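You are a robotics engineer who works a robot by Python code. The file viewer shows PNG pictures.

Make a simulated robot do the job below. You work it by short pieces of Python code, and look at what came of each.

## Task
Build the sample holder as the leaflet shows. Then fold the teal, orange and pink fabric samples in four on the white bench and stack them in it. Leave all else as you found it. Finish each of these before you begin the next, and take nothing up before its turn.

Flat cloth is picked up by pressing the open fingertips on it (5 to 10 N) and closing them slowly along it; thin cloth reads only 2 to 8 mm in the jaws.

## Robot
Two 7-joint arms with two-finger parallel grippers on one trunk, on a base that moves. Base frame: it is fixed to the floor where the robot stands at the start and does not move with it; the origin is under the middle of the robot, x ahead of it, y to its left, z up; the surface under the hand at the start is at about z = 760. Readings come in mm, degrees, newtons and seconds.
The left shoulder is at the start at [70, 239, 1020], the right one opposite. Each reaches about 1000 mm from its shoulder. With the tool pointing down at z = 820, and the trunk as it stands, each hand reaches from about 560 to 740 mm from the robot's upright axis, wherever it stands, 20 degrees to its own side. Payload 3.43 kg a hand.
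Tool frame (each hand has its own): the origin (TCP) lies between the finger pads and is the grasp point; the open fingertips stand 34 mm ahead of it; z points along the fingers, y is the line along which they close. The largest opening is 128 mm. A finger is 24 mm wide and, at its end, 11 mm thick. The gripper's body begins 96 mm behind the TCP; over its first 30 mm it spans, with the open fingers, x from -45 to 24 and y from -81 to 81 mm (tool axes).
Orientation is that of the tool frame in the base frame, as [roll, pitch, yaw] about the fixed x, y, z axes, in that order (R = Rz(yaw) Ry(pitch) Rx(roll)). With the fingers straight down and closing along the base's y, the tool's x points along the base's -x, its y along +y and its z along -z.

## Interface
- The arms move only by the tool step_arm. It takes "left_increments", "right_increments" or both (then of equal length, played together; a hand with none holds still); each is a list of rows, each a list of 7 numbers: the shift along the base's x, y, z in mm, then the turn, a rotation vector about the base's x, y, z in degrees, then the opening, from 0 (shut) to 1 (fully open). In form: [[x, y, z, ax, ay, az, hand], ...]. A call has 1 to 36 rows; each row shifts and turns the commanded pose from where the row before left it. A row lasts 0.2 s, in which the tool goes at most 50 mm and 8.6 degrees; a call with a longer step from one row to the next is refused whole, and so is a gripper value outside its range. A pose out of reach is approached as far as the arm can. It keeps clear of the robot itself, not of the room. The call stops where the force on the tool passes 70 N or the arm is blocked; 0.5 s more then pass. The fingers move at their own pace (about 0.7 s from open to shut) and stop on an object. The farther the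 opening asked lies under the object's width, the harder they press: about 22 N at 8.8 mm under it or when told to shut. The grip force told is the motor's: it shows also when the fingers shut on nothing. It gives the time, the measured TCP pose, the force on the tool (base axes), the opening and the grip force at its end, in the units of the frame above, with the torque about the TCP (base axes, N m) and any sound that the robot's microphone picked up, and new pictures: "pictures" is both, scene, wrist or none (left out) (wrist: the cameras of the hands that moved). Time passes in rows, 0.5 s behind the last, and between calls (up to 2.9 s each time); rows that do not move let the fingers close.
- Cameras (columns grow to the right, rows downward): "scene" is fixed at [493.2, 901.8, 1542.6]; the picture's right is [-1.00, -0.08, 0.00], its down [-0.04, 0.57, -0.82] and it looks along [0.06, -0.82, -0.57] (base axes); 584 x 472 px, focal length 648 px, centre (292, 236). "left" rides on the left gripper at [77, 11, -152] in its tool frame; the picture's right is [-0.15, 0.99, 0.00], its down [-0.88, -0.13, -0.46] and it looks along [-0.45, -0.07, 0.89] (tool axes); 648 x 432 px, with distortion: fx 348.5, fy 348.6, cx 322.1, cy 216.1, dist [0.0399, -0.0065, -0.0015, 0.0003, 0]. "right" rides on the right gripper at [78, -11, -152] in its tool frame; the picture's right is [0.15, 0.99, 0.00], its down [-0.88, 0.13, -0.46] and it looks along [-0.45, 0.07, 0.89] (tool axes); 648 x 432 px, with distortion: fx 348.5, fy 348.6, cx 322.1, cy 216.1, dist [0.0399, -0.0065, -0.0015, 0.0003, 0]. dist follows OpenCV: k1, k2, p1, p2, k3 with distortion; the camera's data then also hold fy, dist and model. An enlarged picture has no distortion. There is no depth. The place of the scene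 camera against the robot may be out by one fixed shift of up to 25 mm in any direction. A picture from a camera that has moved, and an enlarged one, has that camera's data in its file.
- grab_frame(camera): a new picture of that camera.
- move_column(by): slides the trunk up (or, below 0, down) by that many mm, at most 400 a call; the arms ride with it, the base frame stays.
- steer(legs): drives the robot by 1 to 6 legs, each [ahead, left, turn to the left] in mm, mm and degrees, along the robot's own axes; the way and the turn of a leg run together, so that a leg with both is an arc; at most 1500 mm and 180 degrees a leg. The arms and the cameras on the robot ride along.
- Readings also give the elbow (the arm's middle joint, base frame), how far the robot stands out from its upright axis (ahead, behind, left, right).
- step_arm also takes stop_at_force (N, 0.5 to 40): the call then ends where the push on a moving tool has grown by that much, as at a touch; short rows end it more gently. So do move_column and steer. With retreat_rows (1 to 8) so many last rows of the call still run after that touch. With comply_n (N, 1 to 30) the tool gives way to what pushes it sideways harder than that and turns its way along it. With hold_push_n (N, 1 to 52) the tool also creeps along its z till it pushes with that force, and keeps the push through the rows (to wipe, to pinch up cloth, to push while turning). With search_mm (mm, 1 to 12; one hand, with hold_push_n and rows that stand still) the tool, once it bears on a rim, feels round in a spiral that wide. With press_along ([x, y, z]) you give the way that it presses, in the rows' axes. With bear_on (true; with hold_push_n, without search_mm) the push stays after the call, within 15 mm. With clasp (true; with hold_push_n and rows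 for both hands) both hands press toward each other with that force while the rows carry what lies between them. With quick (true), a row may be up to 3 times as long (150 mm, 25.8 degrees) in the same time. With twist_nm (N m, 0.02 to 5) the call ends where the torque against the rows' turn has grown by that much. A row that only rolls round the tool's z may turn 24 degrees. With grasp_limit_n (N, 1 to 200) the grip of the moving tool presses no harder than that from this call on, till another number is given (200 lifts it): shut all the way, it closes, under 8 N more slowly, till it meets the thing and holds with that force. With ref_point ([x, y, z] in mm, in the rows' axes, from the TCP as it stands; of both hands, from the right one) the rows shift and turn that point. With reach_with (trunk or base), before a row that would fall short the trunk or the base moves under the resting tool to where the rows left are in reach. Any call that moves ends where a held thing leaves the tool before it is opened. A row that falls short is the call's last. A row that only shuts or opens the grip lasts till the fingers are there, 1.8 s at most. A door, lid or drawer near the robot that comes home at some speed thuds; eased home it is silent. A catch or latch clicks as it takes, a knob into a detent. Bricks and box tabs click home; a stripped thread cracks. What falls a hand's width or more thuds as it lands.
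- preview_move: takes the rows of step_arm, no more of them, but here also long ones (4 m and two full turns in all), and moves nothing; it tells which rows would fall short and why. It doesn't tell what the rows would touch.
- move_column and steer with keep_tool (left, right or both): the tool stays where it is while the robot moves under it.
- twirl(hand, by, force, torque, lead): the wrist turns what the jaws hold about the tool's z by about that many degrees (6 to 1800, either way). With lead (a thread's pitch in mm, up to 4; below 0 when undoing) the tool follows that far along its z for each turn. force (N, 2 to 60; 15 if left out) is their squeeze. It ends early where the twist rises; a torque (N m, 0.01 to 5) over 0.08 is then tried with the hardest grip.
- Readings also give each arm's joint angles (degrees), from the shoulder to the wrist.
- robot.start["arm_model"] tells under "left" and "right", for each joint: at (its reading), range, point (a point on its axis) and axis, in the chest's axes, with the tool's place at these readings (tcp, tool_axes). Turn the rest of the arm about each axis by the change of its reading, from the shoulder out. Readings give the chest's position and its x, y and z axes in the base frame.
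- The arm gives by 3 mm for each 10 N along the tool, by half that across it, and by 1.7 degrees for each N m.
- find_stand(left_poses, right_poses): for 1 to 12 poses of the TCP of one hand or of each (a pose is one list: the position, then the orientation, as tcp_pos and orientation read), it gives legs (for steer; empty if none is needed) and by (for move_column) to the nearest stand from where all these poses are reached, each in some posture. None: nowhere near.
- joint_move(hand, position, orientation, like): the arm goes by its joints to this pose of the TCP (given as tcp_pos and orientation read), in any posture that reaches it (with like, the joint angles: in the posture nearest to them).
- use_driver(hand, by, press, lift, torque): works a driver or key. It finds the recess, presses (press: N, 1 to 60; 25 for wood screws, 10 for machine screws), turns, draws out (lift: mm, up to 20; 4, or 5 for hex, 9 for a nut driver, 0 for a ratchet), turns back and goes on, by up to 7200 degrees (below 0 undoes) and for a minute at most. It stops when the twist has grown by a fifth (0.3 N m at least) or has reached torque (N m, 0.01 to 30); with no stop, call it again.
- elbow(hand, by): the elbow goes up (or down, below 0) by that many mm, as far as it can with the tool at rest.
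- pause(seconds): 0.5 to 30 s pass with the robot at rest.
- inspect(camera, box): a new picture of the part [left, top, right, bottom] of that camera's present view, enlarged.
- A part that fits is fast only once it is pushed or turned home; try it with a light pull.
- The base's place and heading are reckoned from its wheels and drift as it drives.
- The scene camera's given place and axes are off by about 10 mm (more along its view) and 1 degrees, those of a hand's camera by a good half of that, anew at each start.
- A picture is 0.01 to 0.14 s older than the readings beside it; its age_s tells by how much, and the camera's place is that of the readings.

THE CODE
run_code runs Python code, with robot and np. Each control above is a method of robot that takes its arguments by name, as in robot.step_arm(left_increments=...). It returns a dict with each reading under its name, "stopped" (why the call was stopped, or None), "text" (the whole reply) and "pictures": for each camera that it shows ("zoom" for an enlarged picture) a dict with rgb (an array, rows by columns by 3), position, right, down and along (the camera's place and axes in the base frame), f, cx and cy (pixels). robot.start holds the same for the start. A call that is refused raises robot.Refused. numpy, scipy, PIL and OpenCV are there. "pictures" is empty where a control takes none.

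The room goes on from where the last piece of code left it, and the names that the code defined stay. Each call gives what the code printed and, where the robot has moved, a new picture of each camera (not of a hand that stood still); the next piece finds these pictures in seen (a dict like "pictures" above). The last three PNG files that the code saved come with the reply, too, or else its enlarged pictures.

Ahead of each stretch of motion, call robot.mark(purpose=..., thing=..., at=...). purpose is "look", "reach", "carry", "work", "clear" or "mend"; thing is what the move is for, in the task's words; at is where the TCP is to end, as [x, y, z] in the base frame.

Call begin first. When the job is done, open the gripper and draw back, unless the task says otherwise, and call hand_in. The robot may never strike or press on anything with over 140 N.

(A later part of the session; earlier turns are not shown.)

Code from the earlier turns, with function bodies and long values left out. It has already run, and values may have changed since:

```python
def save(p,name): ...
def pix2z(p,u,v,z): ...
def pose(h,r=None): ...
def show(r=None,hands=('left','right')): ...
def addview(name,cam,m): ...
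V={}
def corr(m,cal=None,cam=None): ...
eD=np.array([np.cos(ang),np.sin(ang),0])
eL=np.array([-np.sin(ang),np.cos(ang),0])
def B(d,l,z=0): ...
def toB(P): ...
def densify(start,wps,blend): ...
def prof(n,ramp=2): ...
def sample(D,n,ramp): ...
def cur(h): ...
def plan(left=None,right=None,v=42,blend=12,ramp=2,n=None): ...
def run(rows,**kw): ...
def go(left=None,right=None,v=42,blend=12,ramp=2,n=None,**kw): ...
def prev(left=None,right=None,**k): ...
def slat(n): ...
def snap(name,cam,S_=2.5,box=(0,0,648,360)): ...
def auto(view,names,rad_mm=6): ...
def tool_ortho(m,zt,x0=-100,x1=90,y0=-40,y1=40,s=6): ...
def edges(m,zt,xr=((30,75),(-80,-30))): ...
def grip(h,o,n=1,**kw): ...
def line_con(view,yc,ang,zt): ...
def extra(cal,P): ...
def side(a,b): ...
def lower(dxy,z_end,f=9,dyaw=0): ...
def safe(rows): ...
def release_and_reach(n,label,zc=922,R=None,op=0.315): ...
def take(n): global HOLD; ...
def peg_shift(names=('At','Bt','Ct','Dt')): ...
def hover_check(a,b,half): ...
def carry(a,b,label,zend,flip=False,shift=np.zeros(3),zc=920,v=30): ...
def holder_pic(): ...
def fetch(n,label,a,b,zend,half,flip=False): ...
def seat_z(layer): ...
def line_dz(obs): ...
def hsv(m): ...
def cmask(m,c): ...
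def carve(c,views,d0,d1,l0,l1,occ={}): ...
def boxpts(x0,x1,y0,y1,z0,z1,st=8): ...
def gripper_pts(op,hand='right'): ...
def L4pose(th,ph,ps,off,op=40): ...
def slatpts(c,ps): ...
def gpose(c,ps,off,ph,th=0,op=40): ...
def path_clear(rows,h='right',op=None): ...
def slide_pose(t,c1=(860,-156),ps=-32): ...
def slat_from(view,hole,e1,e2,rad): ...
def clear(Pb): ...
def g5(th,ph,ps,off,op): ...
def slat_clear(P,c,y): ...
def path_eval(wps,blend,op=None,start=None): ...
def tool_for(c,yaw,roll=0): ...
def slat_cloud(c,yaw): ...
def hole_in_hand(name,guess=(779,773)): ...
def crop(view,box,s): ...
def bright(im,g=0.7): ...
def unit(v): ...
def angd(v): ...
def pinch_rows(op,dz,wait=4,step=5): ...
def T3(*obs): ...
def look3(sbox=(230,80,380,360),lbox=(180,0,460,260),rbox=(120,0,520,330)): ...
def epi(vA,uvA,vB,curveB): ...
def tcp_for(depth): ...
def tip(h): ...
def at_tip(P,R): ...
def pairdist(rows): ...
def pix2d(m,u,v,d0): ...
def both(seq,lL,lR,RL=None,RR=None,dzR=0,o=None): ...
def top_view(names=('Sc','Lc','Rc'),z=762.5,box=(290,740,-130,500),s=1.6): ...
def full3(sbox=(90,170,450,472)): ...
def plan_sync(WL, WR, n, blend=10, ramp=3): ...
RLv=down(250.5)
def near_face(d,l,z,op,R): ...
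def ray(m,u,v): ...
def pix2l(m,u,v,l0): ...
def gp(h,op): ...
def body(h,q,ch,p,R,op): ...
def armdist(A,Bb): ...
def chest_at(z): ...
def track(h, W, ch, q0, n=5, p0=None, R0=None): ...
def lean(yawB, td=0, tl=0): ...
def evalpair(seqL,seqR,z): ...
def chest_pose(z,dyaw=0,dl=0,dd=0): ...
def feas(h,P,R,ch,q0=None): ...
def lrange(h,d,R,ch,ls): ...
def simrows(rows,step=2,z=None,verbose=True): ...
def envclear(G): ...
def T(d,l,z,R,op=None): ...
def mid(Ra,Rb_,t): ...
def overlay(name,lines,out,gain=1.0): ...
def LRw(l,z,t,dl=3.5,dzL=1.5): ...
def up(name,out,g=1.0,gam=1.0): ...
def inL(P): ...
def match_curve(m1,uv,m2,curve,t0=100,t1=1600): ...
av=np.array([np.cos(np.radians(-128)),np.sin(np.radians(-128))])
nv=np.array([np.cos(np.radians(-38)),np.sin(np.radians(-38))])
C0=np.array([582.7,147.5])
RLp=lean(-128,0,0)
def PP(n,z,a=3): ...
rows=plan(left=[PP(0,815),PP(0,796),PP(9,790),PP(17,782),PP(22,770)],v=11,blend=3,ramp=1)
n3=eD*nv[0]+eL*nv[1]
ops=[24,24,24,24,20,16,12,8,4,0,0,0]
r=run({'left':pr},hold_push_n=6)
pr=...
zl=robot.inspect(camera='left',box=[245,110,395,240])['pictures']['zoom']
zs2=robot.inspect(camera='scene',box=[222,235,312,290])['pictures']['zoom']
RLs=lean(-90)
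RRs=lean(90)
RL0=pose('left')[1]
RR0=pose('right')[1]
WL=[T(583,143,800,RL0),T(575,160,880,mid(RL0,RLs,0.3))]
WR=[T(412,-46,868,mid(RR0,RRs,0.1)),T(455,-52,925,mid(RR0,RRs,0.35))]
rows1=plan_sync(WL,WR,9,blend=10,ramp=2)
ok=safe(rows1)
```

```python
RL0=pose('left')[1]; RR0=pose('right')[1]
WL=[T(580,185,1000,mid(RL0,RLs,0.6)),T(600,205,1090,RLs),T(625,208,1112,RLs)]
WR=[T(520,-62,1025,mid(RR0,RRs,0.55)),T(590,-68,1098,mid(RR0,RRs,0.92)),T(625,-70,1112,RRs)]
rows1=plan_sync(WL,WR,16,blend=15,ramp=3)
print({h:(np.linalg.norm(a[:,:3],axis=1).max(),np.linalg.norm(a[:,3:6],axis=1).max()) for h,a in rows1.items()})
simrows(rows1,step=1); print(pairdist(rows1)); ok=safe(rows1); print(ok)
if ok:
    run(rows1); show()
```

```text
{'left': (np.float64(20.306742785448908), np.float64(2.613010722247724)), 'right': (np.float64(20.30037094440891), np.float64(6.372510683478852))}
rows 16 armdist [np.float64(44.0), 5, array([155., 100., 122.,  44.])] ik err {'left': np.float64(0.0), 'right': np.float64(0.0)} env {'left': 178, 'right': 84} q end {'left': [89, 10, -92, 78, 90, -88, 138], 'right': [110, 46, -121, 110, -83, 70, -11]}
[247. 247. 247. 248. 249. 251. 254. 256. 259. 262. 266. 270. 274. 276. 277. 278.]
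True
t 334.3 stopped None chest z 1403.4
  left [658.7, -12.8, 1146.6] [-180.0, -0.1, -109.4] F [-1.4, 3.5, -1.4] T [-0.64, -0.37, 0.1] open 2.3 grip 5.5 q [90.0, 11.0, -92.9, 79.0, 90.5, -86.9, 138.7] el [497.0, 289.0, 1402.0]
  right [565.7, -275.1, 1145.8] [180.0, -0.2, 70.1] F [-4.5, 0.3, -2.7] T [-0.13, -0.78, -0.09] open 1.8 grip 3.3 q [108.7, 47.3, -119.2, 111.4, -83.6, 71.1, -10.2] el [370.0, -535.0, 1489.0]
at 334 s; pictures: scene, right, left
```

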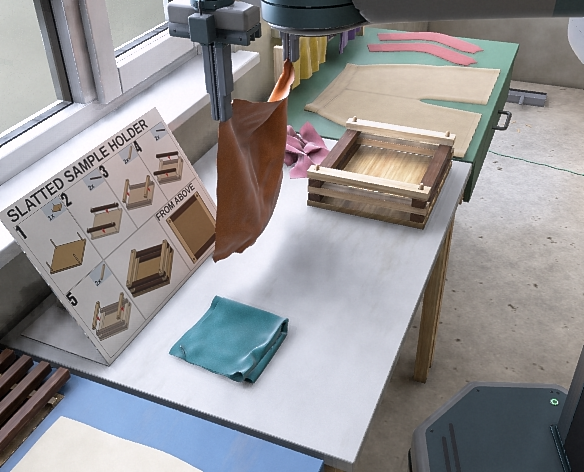

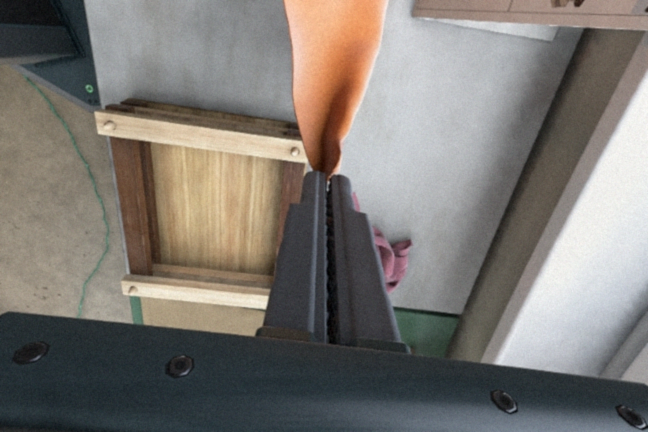

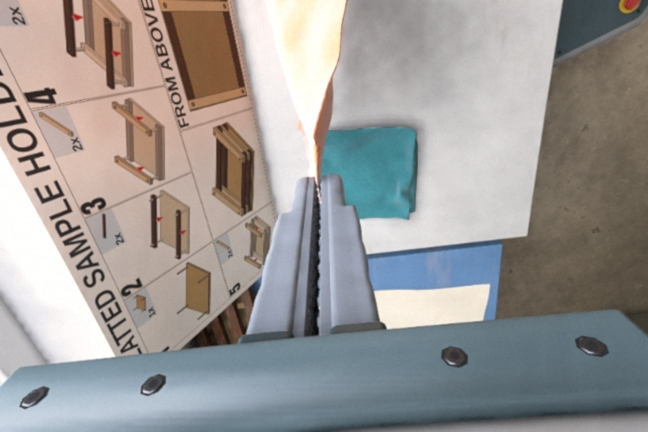

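```python
zs=robot.inspect(camera='scene',box=[170,0,400,290])['pictures']['zoom']; addview('zs','scene',zs); up('zs','c.png',1.1,0.9)
zl=robot.inspect(camera='left',box=[170,0,470,220])['pictures']['zoom']; addview('zl','left',zl); up('zl','b.png',1.2,0.9)
zr=robot.inspect(camera='right',box=[170,0,470,220])['pictures']['zoom']; addview('zr','right',zr); up('zr','a.png',1.0,1.0)
```

```text
at 336 s; pictures: c.png, b.png, a.png
```

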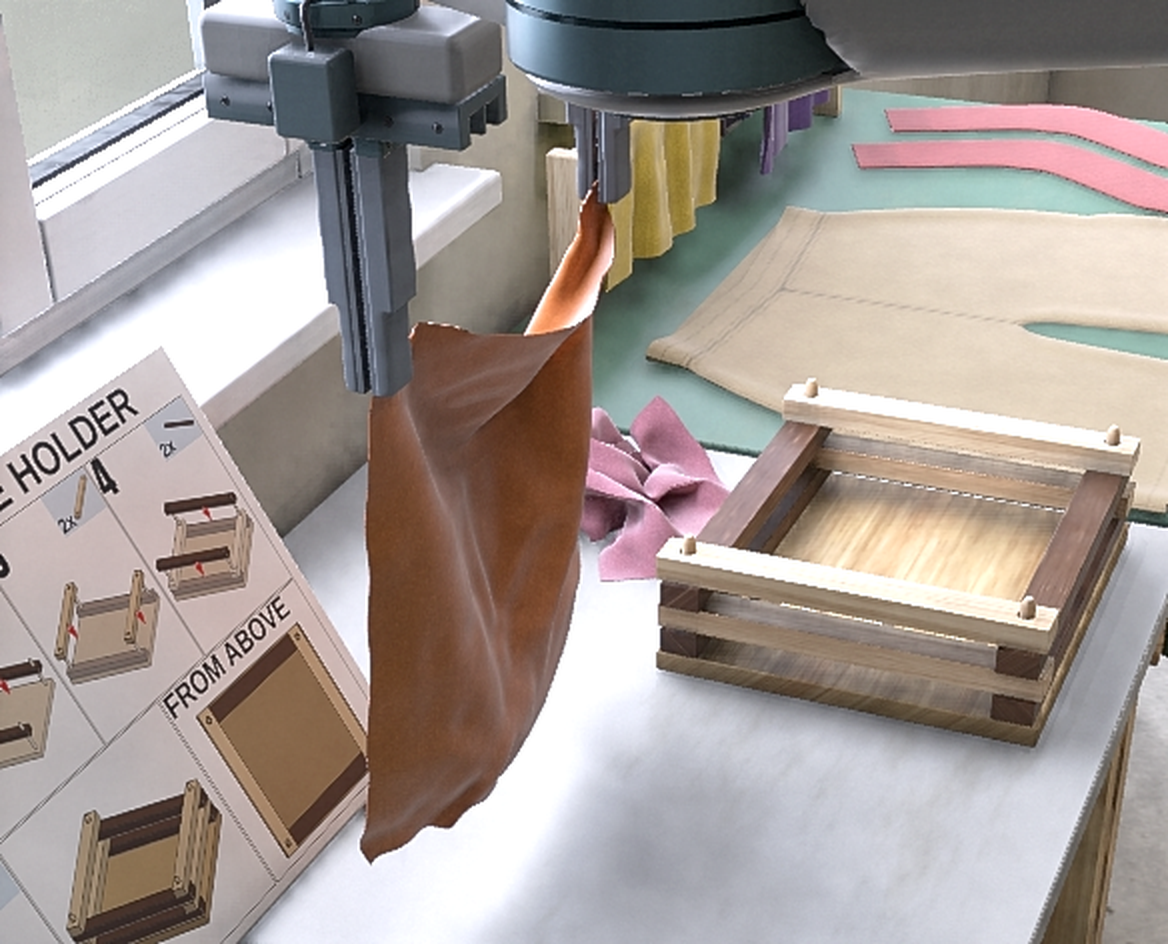

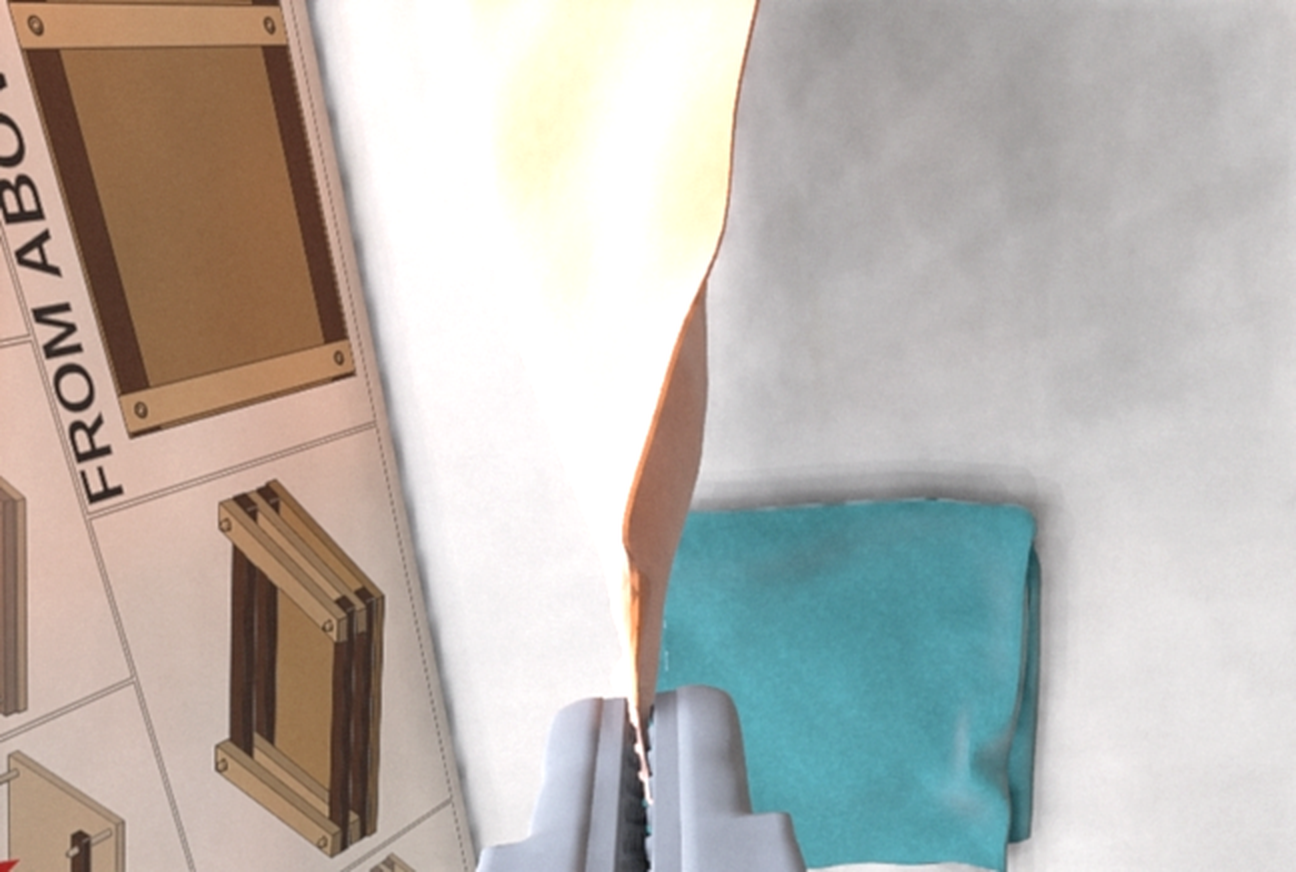

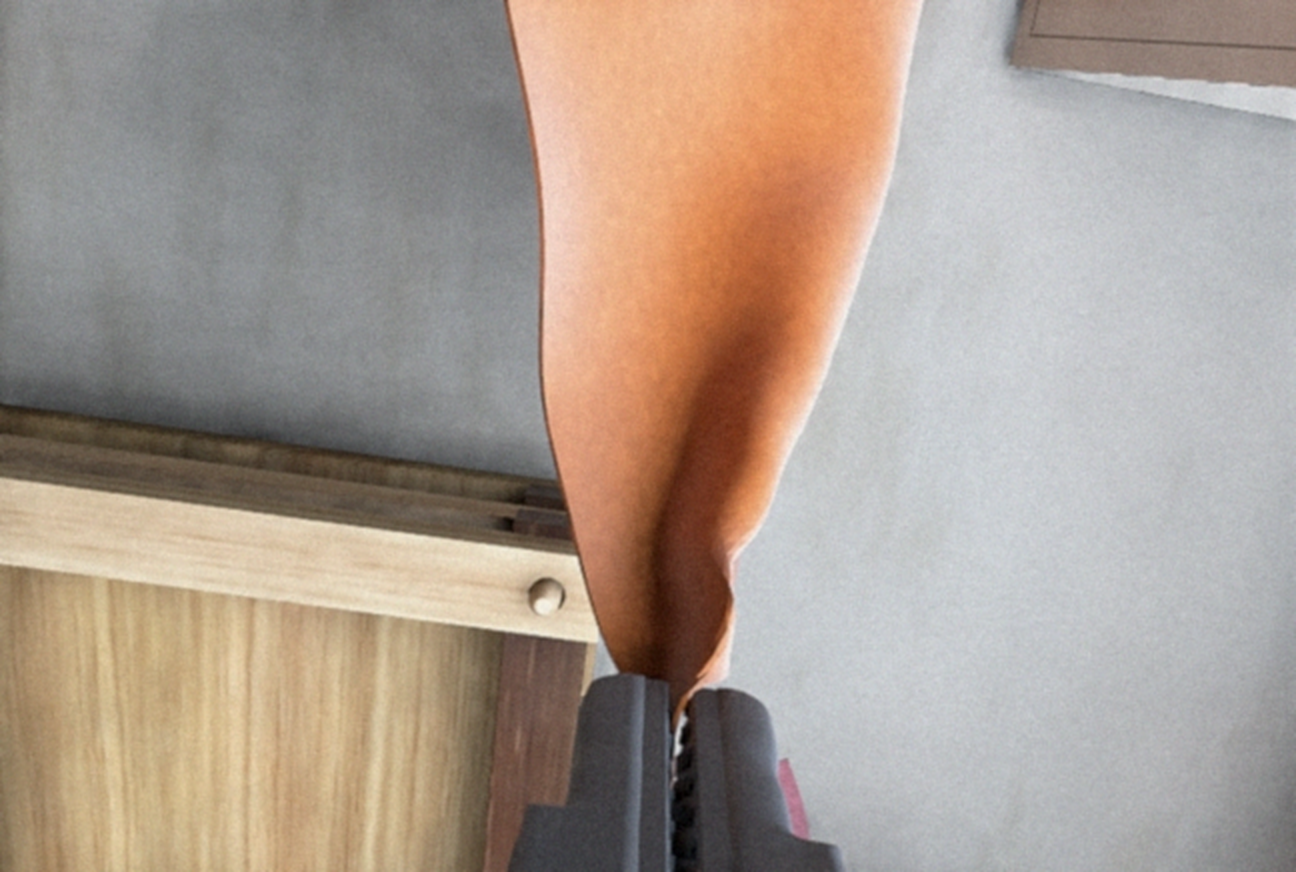

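```python
cs=corr(V['zs']); cl=corr(V['zl']); cr=corr(V['zr'])
es=np.array([(410,338),(416,323),(445,324),(470,333),(530,335),(565,328),(590,314),(603,280),(613,250),(610,215),(604,203)])/2
print(np.round(toB(tip('left')),1),np.round(toB(tip('right')),1))
pts=[]
for uv in [(636,690),(626,540),(645,450),(690,315),(720,240),(735,130),(757,0)]:
    b,e=match_curve(cl,np.array(uv)/2,cs,es,150,420); print('L',uv,b,e); pts.append(b)
for uv in [(507,0),(538,170),(542,370),(570,510),(597,630),(615,670)]:
    b,e=match_curve(cr,np.array(uv)/2,cs,es,150,420); print('R',uv,b,e); pts.append(b)
print('left bottom',[np.round(pix2l(cs,185,430,l0),1).tolist() for l0 in (195,210,225)])
print('right bottom',[np.round(pix2l(cs,290,285,l0),1).tolist() for l0 in (-85,-70,-55)])
print([np.round(toB(pix2z(cs,u/2,v/2,810)),1).tolist() for u,v in [(440,825),(490,790),(545,700),(568,625),(580,570)]])
```

```text
[ 625.2  207.8 1112.6] [ 625.1  -70.4 1111.8]
L (636, 690) [ 624.6  189.7 1130.7] 7.3
L (626, 540) [ 623.1  170.9 1129.6] 0.2
L (645, 450) [ 619.5  161.2 1126.3] 0.2
L (690, 315) [ 612.2  147.6 1118.7] 0.2
L (720, 240) [ 607.6  140.1 1114.1] 0.2
L (735, 130) [ 604.3  128.6 1109.9] 0.3
L (757, 0) [ 600.   115.4 1104.6] 0.0
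R (507, 0) [ 592.2   18.1 1091.3] 0.2
R (538, 170) [ 597.8   -0.2 1088.9] 0.2
R (542, 370) [ 603.2  -19.7 1124.9] 0.0
R (570, 510) [ 607.9  -37.8 1113.3] 0.6
R (597, 630) [ 613.2  -55.2 1106.7] 2.4
R (615, 670) [ 616.5  -61.5 1104.1] 2.0
left bottom [[666.9, 195.0, 801.0], [657.5, 210.0, 814.5], [648.2, 225.0, 827.9]]
right bottom [[655.5, -85.0, 846.4], [648.7, -70.0, 855.9], [641.8, -55.0, 865.4]]
[[638.4, 160.2, 810.0], [626.3, 117.8, 810.0], [636.2, 16.6, 810.0], [659.7, -72.3, 810.0], [681.9, -142.7, 810.0]]
at 336 s; pictures: none, as the robot has not moved
```

```python
def pair(seq,lL,lR,RL,RR):
    return [T(d,lL,z,RL) for d,z in seq],[T(d,lR,z,RR) for d,z in seq]
WL,WR=pair([(675,1100),(688,1070),(655,1020),(440,815),(412,798)],213,-77,RLs,RRs)
rows1=plan_sync(WL,WR,26,blend=12,ramp=3)
print({h:(np.linalg.norm(a[:,:3],axis=1).max(),np.linalg.norm(a[:,3:6],axis=1).max()) for h,a in rows1.items()})
simrows(rows1,step=2); print(pairdist(rows1)); ok=safe(rows1); print(ok)
if ok:
    robot.mark(purpose='work',thing='orange fabric sample (lay it flat on the white bench)',at=WL[-1][0].tolist())
    run(rows1); show()
```

```text
{'left': (np.float64(20.61455052601112), np.float64(0.04406021391876255)), 'right': (np.float64(20.614550526011087), np.float64(0.13933058449319455))}
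rows 26 armdist [np.float64(76.0), 0, array([185., 138., 138.,  76.])] ik err {'left': np.float64(0.0), 'right': np.float64(0.0)} env {'left': 182, 'right': 23} q end {'left': [63, 22, -110, 101, 58, -68, 161], 'right': [69, 39, -128, 120, -136, 60, 30]}
[279. 282. 285. 289. 290. 290. 290. 290. 290. 290. 290. 290. 290. 290. 290. 290. 290. 290. 290. 290. 290. 290. 290. 290. 290. 290.]
True
t 342.2 stopped None chest z 1404.7
  left [458.3, 64.6, 832.3] [-179.9, 0.2, -109.4] F [-0.8, 3.1, -0.2] T [-0.56, -0.26, 0.1] open 2.3 grip 5.8 q [63.6, 21.8, -110.5, 101.7, 57.0, -68.1, 161.8] el [431.0, 370.0, 1213.0]
  right [362.3, -208.8, 832.7] [179.7, 0.0, 71.0] F [-4.4, 0.7, -2.6] T [-0.2, -0.81, -0.08] open 1.8 grip 3.7 q [66.6, 39.8, -124.8, 120.8, -136.8, 61.9, 28.4] el [380.0, -493.0, 1250.0]
at 342 s; pictures: scene, right, left
```

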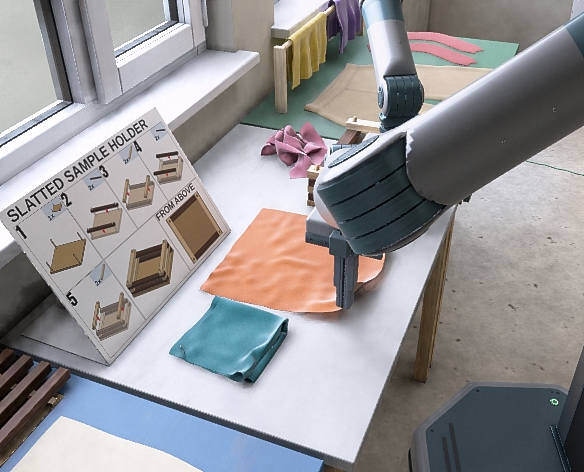

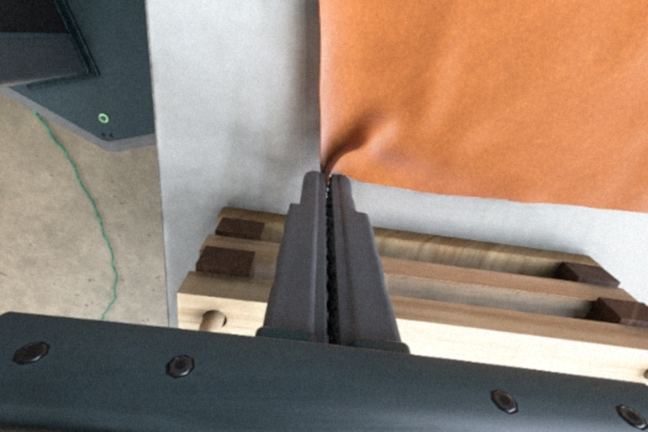

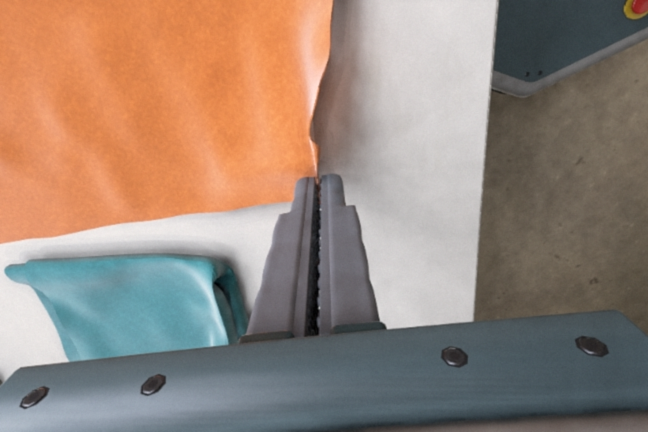

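```python
zs=robot.inspect(camera='scene',box=[195,170,425,350])['pictures']['zoom']; addview('zs','scene',zs); up('zs','c.png',1.05,0.95)
snap('Lc','left'); snap('Rc','right'); save(V['Lc'],'b.png'); save(V['Rc'],'a.png')
```

```text
at 342 s; pictures: c.png, b.png, a.png
```

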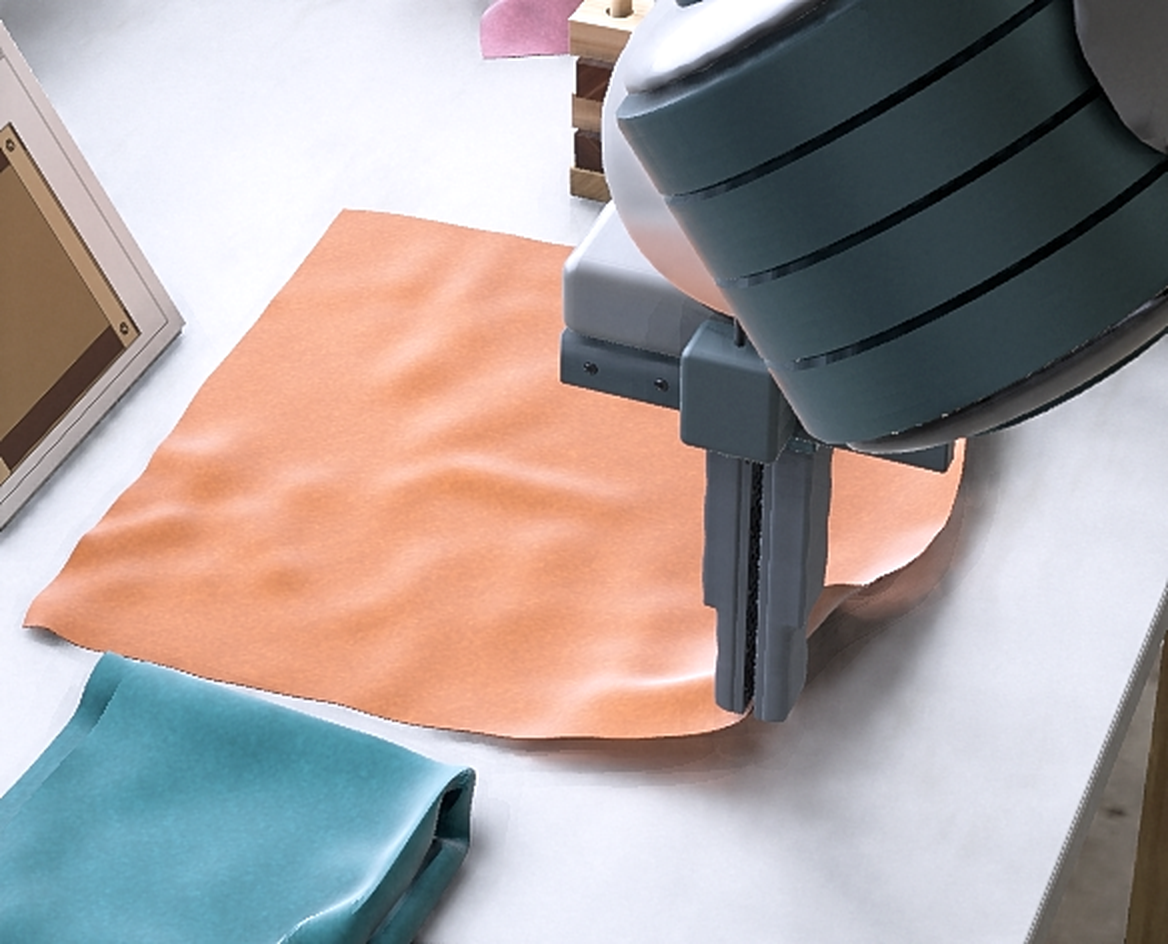

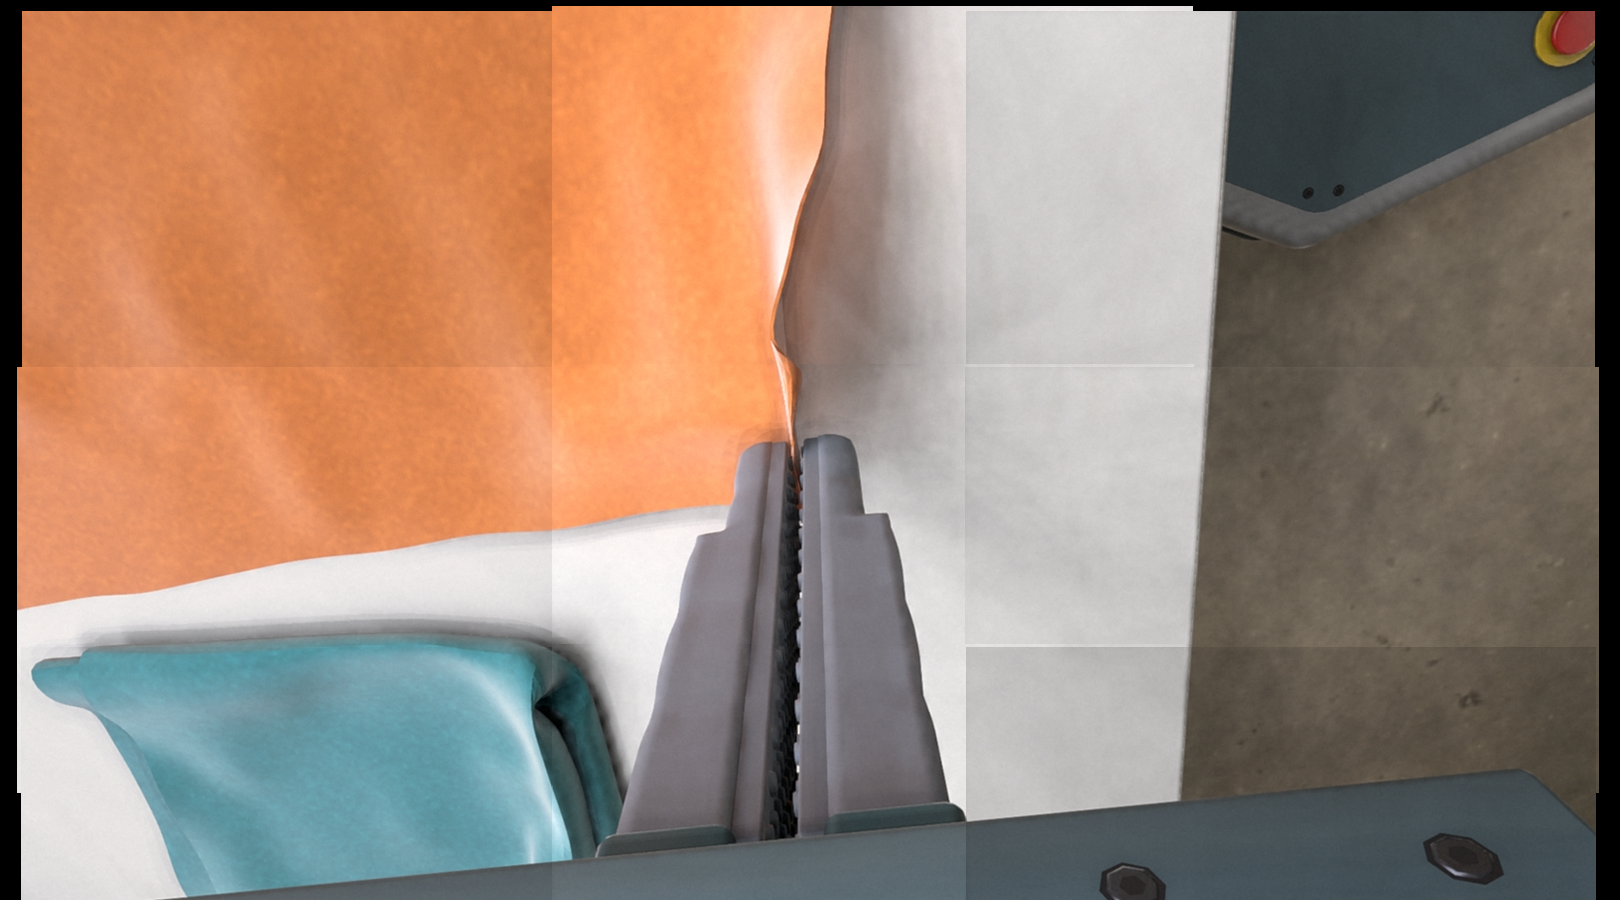

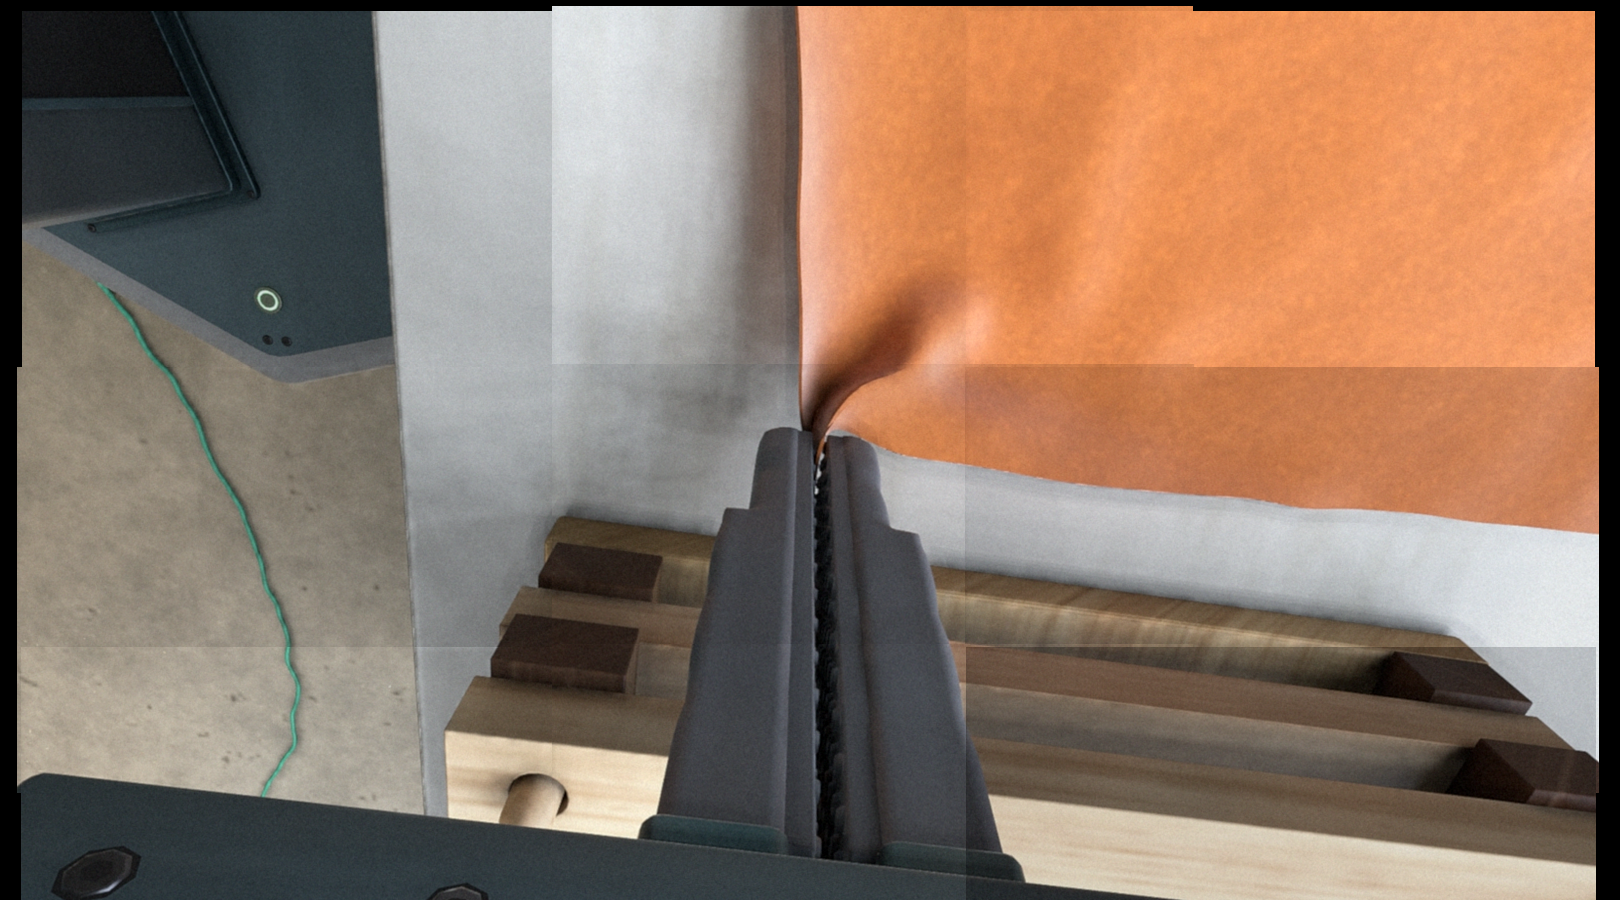

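```python
cs=corr(V['zs']); cl=corr(V['Lc']); cr=corr(V['Rc'])
for nm,uv,z in [('far right',(344,209),763),('far left',(24,626),765),('far mid',(205,383),763),('r edge',(570,245),763),('l edge',(330,705),763),('l edge',(500,736),763)]:
    print(nm,np.round(toB(pix2z(cs,uv[0]/2,uv[1]/2,z)),1))
for uv in [(1598,533),(1300,507),(1050,478)]: print('R cam',np.round(toB(pix2z(cr,*uv,763)),1))
for uv in [(18,610),(270,565),(550,530)]: print('L cam',np.round(toB(pix2z(cl,*uv,763)),1))
print(np.round(toB(tip('left')),1),np.round(toB(tip('right')),1))
```

```text
far right [700.3 -64.6 763. ]
far left [687.9 239.5 765. ]
far mid [697.3  75.1 763. ]
r edge [596.9 -74.4 763. ]
l edge [564.8 234.9 763. ]
l edge [501.7 227.4 763. ]
R cam [632.7 -72.7 763. ]
R cam [547.6 -78.2 763. ]
R cam [477.5 -80.6 763. ]
L cam [651.6 239.5 763. ]
L cam [570.1 234.7 763. ]
L cam [486.1 234.3 763. ]
[410.5 214.  798.3] [411.4 -75.9 798.7]
at 342 s; pictures: none, as the robot has not moved
```

```python
RL2=lean(-88); RR2=lean(92)
WL=[T(445,217,845,RLs),T(515,222,870,RLs),T(592,228,850,RL2),T(648,232,803,RL2),T(667,233,773,RL2)]
WR=[T(449,-73,845,RRs),T(523,-67,870,RRs),T(604,-61,850,RR2),T(663,-56,803,RR2),T(684,-54,773,RR2)]
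rows1=plan_sync(WL,WR,20,blend=12,ramp=3)
print({h:(np.linalg.norm(a[:,:3],axis=1).max(),np.linalg.norm(a[:,3:6],axis=1).max()) for h,a in rows1.items()})
simrows(rows1,step=2); print(pairdist(rows1)); ok=safe(rows1); print(ok)
if ok:
    robot.mark(purpose='work',thing='orange fabric sample (first fold)',at=WL[-1][0].tolist())
    run(rows1); show(); print(np.round(toB(tip('left')),1),np.round(toB(tip('right')),1))
    zl=robot.inspect(camera='left',box=[200,60,500,260])['pictures']['zoom']; addview('zl','left',zl)
    zr=robot.inspect(camera='right',box=[160,60,460,260])['pictures']['zoom']; addview('zr','right',zr)
    zs=robot.inspect(camera='scene',box=[185,180,365,330])['pictures']['zoom']; addview('zs','scene',zs)
```

```text
{'left': (np.float64(19.021978887261266), np.float64(0.46899315132509745)), 'right': (np.float64(19.64681566503719), np.float64(0.46899315132509745))}
rows 20 armdist [np.float64(83.0), 19, array([192., 145., 145.,  83.])] ik err {'left': np.float64(1.6), 'right': np.float64(0.0)} env {'left': 42, 'right': 24} q end {'left': [61, -14, -97, 10, 84, -62, 100], 'right': [71, 31, -118, 71, -95, 49, -27]}
[290. 290. 290. 290. 290. 290. 289. 289. 289. 289. 289. 289. 289. 289. 289. 289. 288. 288. 288. 288.]
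True
t 349.8 stopped None chest z 1404.6
  left [708.7, -4.9, 806.3] [-180.0, 0.0, -107.2] F [-1.5, 3.8, -0.6] T [-0.68, -0.39, 0.08] open 2.3 grip 5.4 q [55.2, -16.1, -25.7, 12.5, 13.2, -68.6, 95.6] el [422.0, 107.0, 1197.0]
  right [626.4, -279.7, 806.7] [180.0, 0.0, 72.3] F [-4.9, 0.2, -2.3] T [-0.15, -0.85, -0.07] open 1.8 grip 3.4 q [71.8, 31.5, -119.4, 72.2, -95.6, 48.6, -25.1] el [426.0, -439.0, 1271.0]
[669.7 231.9 772.3] [683.8 -54.6 772.7]
at 350 s; pictures: scene, right, left, 1369_zoom.png, 1370_zoom.png, 1371_zoom.png
```

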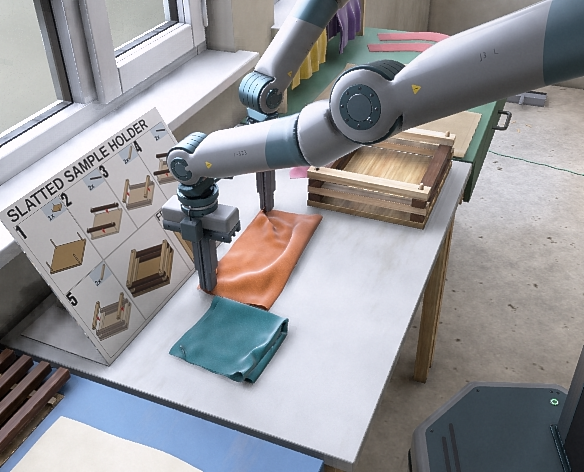

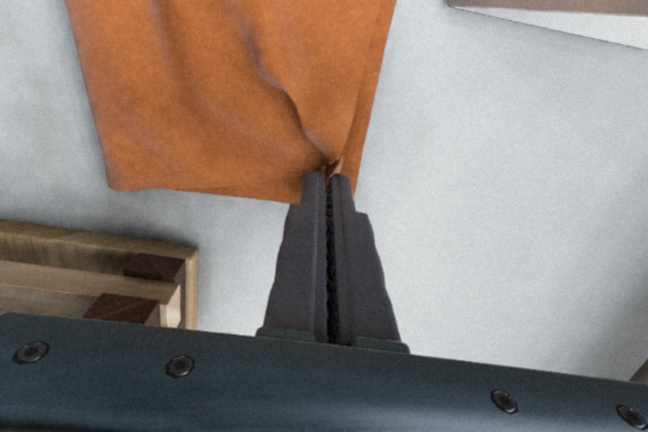

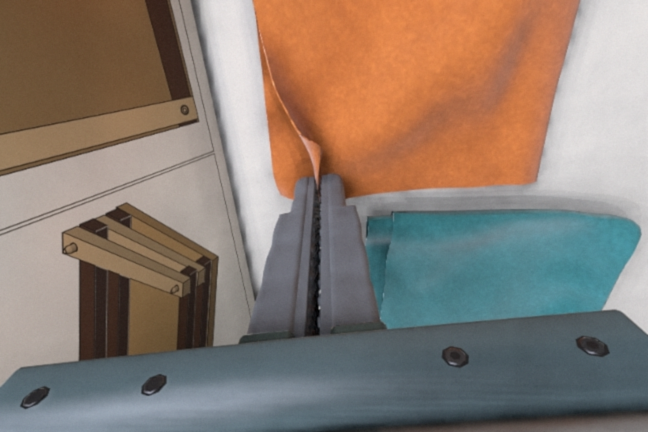

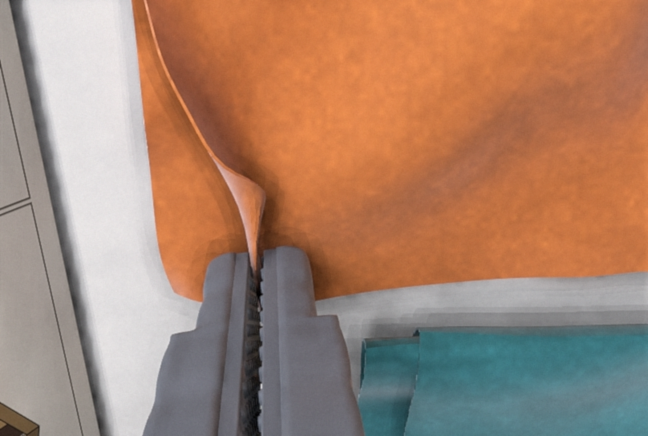

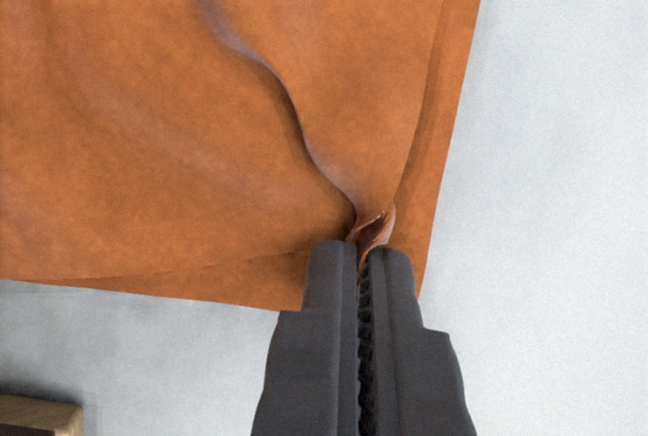

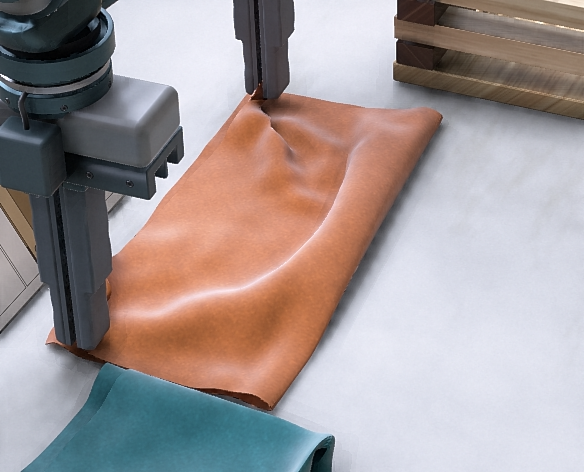

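```python
RR3=lean(122); RL3=lean(-88,-12,0)
rows1=plan_sync([T(669,232,773,lean(-88,-6,0))],[T(688,-62,775,RR3)],5,blend=3,ramp=1)
print({h:(np.linalg.norm(a[:,:3],axis=1).max(),np.linalg.norm(a[:,3:6],axis=1).max()) for h,a in rows1.items()})
if safe(rows1): run(rows1)
run({'left':np.array([[0,0,0,0,0,0,12/128]]),'right':np.array([[0,0,0,0,0,0,16/128]])})
WL=[T(682,233,772,lean(-88,-10,0),12),T(697,233,772,RL3,12),T(693,228,800,RL3,14),T(660,200,860,lean(-100,-12,0),18)]
WR=[T(688,-62,785,RR3,16),T(688,-62,800,lean(116),20),T(689,-60,820,lean(105),28),T(690,-55,860,lean(85),36)]
rows1=plan_sync(WL,WR,10,blend=4,ramp=1)
print({h:(np.linalg.norm(a[:,:3],axis=1).max(),np.linalg.norm(a[:,3:6],axis=1).max()) for h,a in rows1.items()})
simrows(rows1,step=1)
if safe(rows1):
    robot.mark(purpose='clear',thing='orange fabric sample',at=WL[-1][0].tolist())
    run(rows1); show()
```

```text
{'left': (np.float64(1.0676904727936198), np.float64(1.5020326382866107)), 'right': (np.float64(2.207501914597371), np.float64(7.560925538611823))}
{'left': (np.float64(14.449192268788087), np.float64(3.0440186809982444)), 'right': (np.float64(13.362160271371518), np.float64(5.626698780743202))}
rows 10 armdist [np.float64(70.0), 7, array([180., 127., 141.,  70.])] ik err {'left': np.float64(0.0), 'right': np.float64(0.0)} env {'left': 16, 'right': 55} q end {'left': [38, -7, -33, 66, 12, -90, 94], 'right': [80, 36, -118, 82, -94, 55, -16]}
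t 359.7 stopped None chest z 1404.2
  left [681.7, -29.5, 892.8] [-168.0, 2.0, -119.3] F [-0.9, 3.5, -0.5] T [-0.61, -0.26, -0.07] open 17.3 grip 0.2 q [36.9, -7.3, -32.3, 67.8, 11.1, -90.7, 93.7] el [346.0, 168.0, 1083.0]
  right [632.1, -282.5, 894.0] [179.8, -0.1, 65.3] F [-5.2, -0.4, -2.7] T [-0.01, -0.92, -0.09] open 35.8 grip 0.1 q [80.6, 36.2, -119.1, 82.8, -94.7, 54.6, -15.1] el [425.0, -469.0, 1330.0]
at 360 s; pictures: scene, right, left
```

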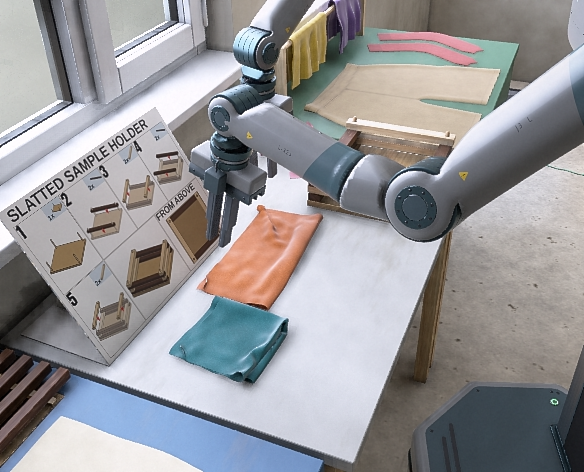

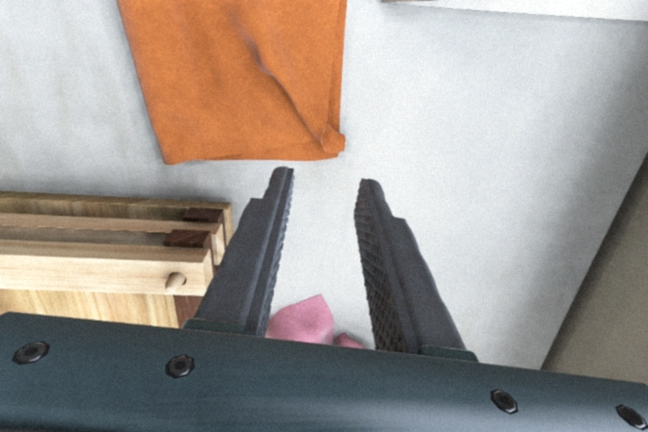

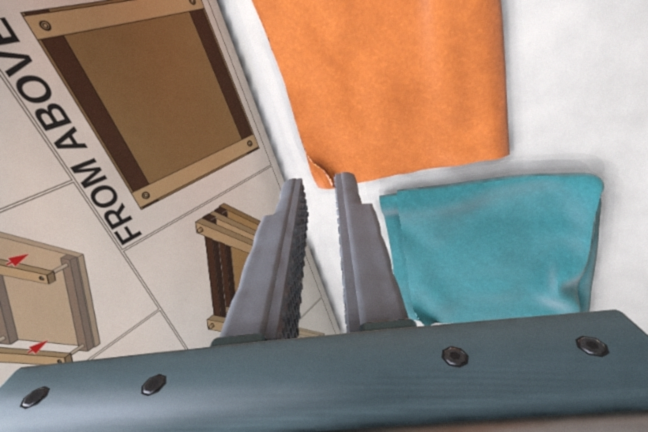

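```python
zl=robot.inspect(camera='left',box=[200,30,560,270])['pictures']['zoom']; addview('zl','left',zl); up('zl','b.png')
zr=robot.inspect(camera='right',box=[150,20,450,220])['pictures']['zoom']; addview('zr','right',zr); up('zr','a.png')
zs=robot.inspect(camera='scene',box=[185,185,345,320])['pictures']['zoom']; addview('zs','scene',zs); up('zs','c.png')
```

```text
at 360 s; pictures: b.png, a.png, c.png
```

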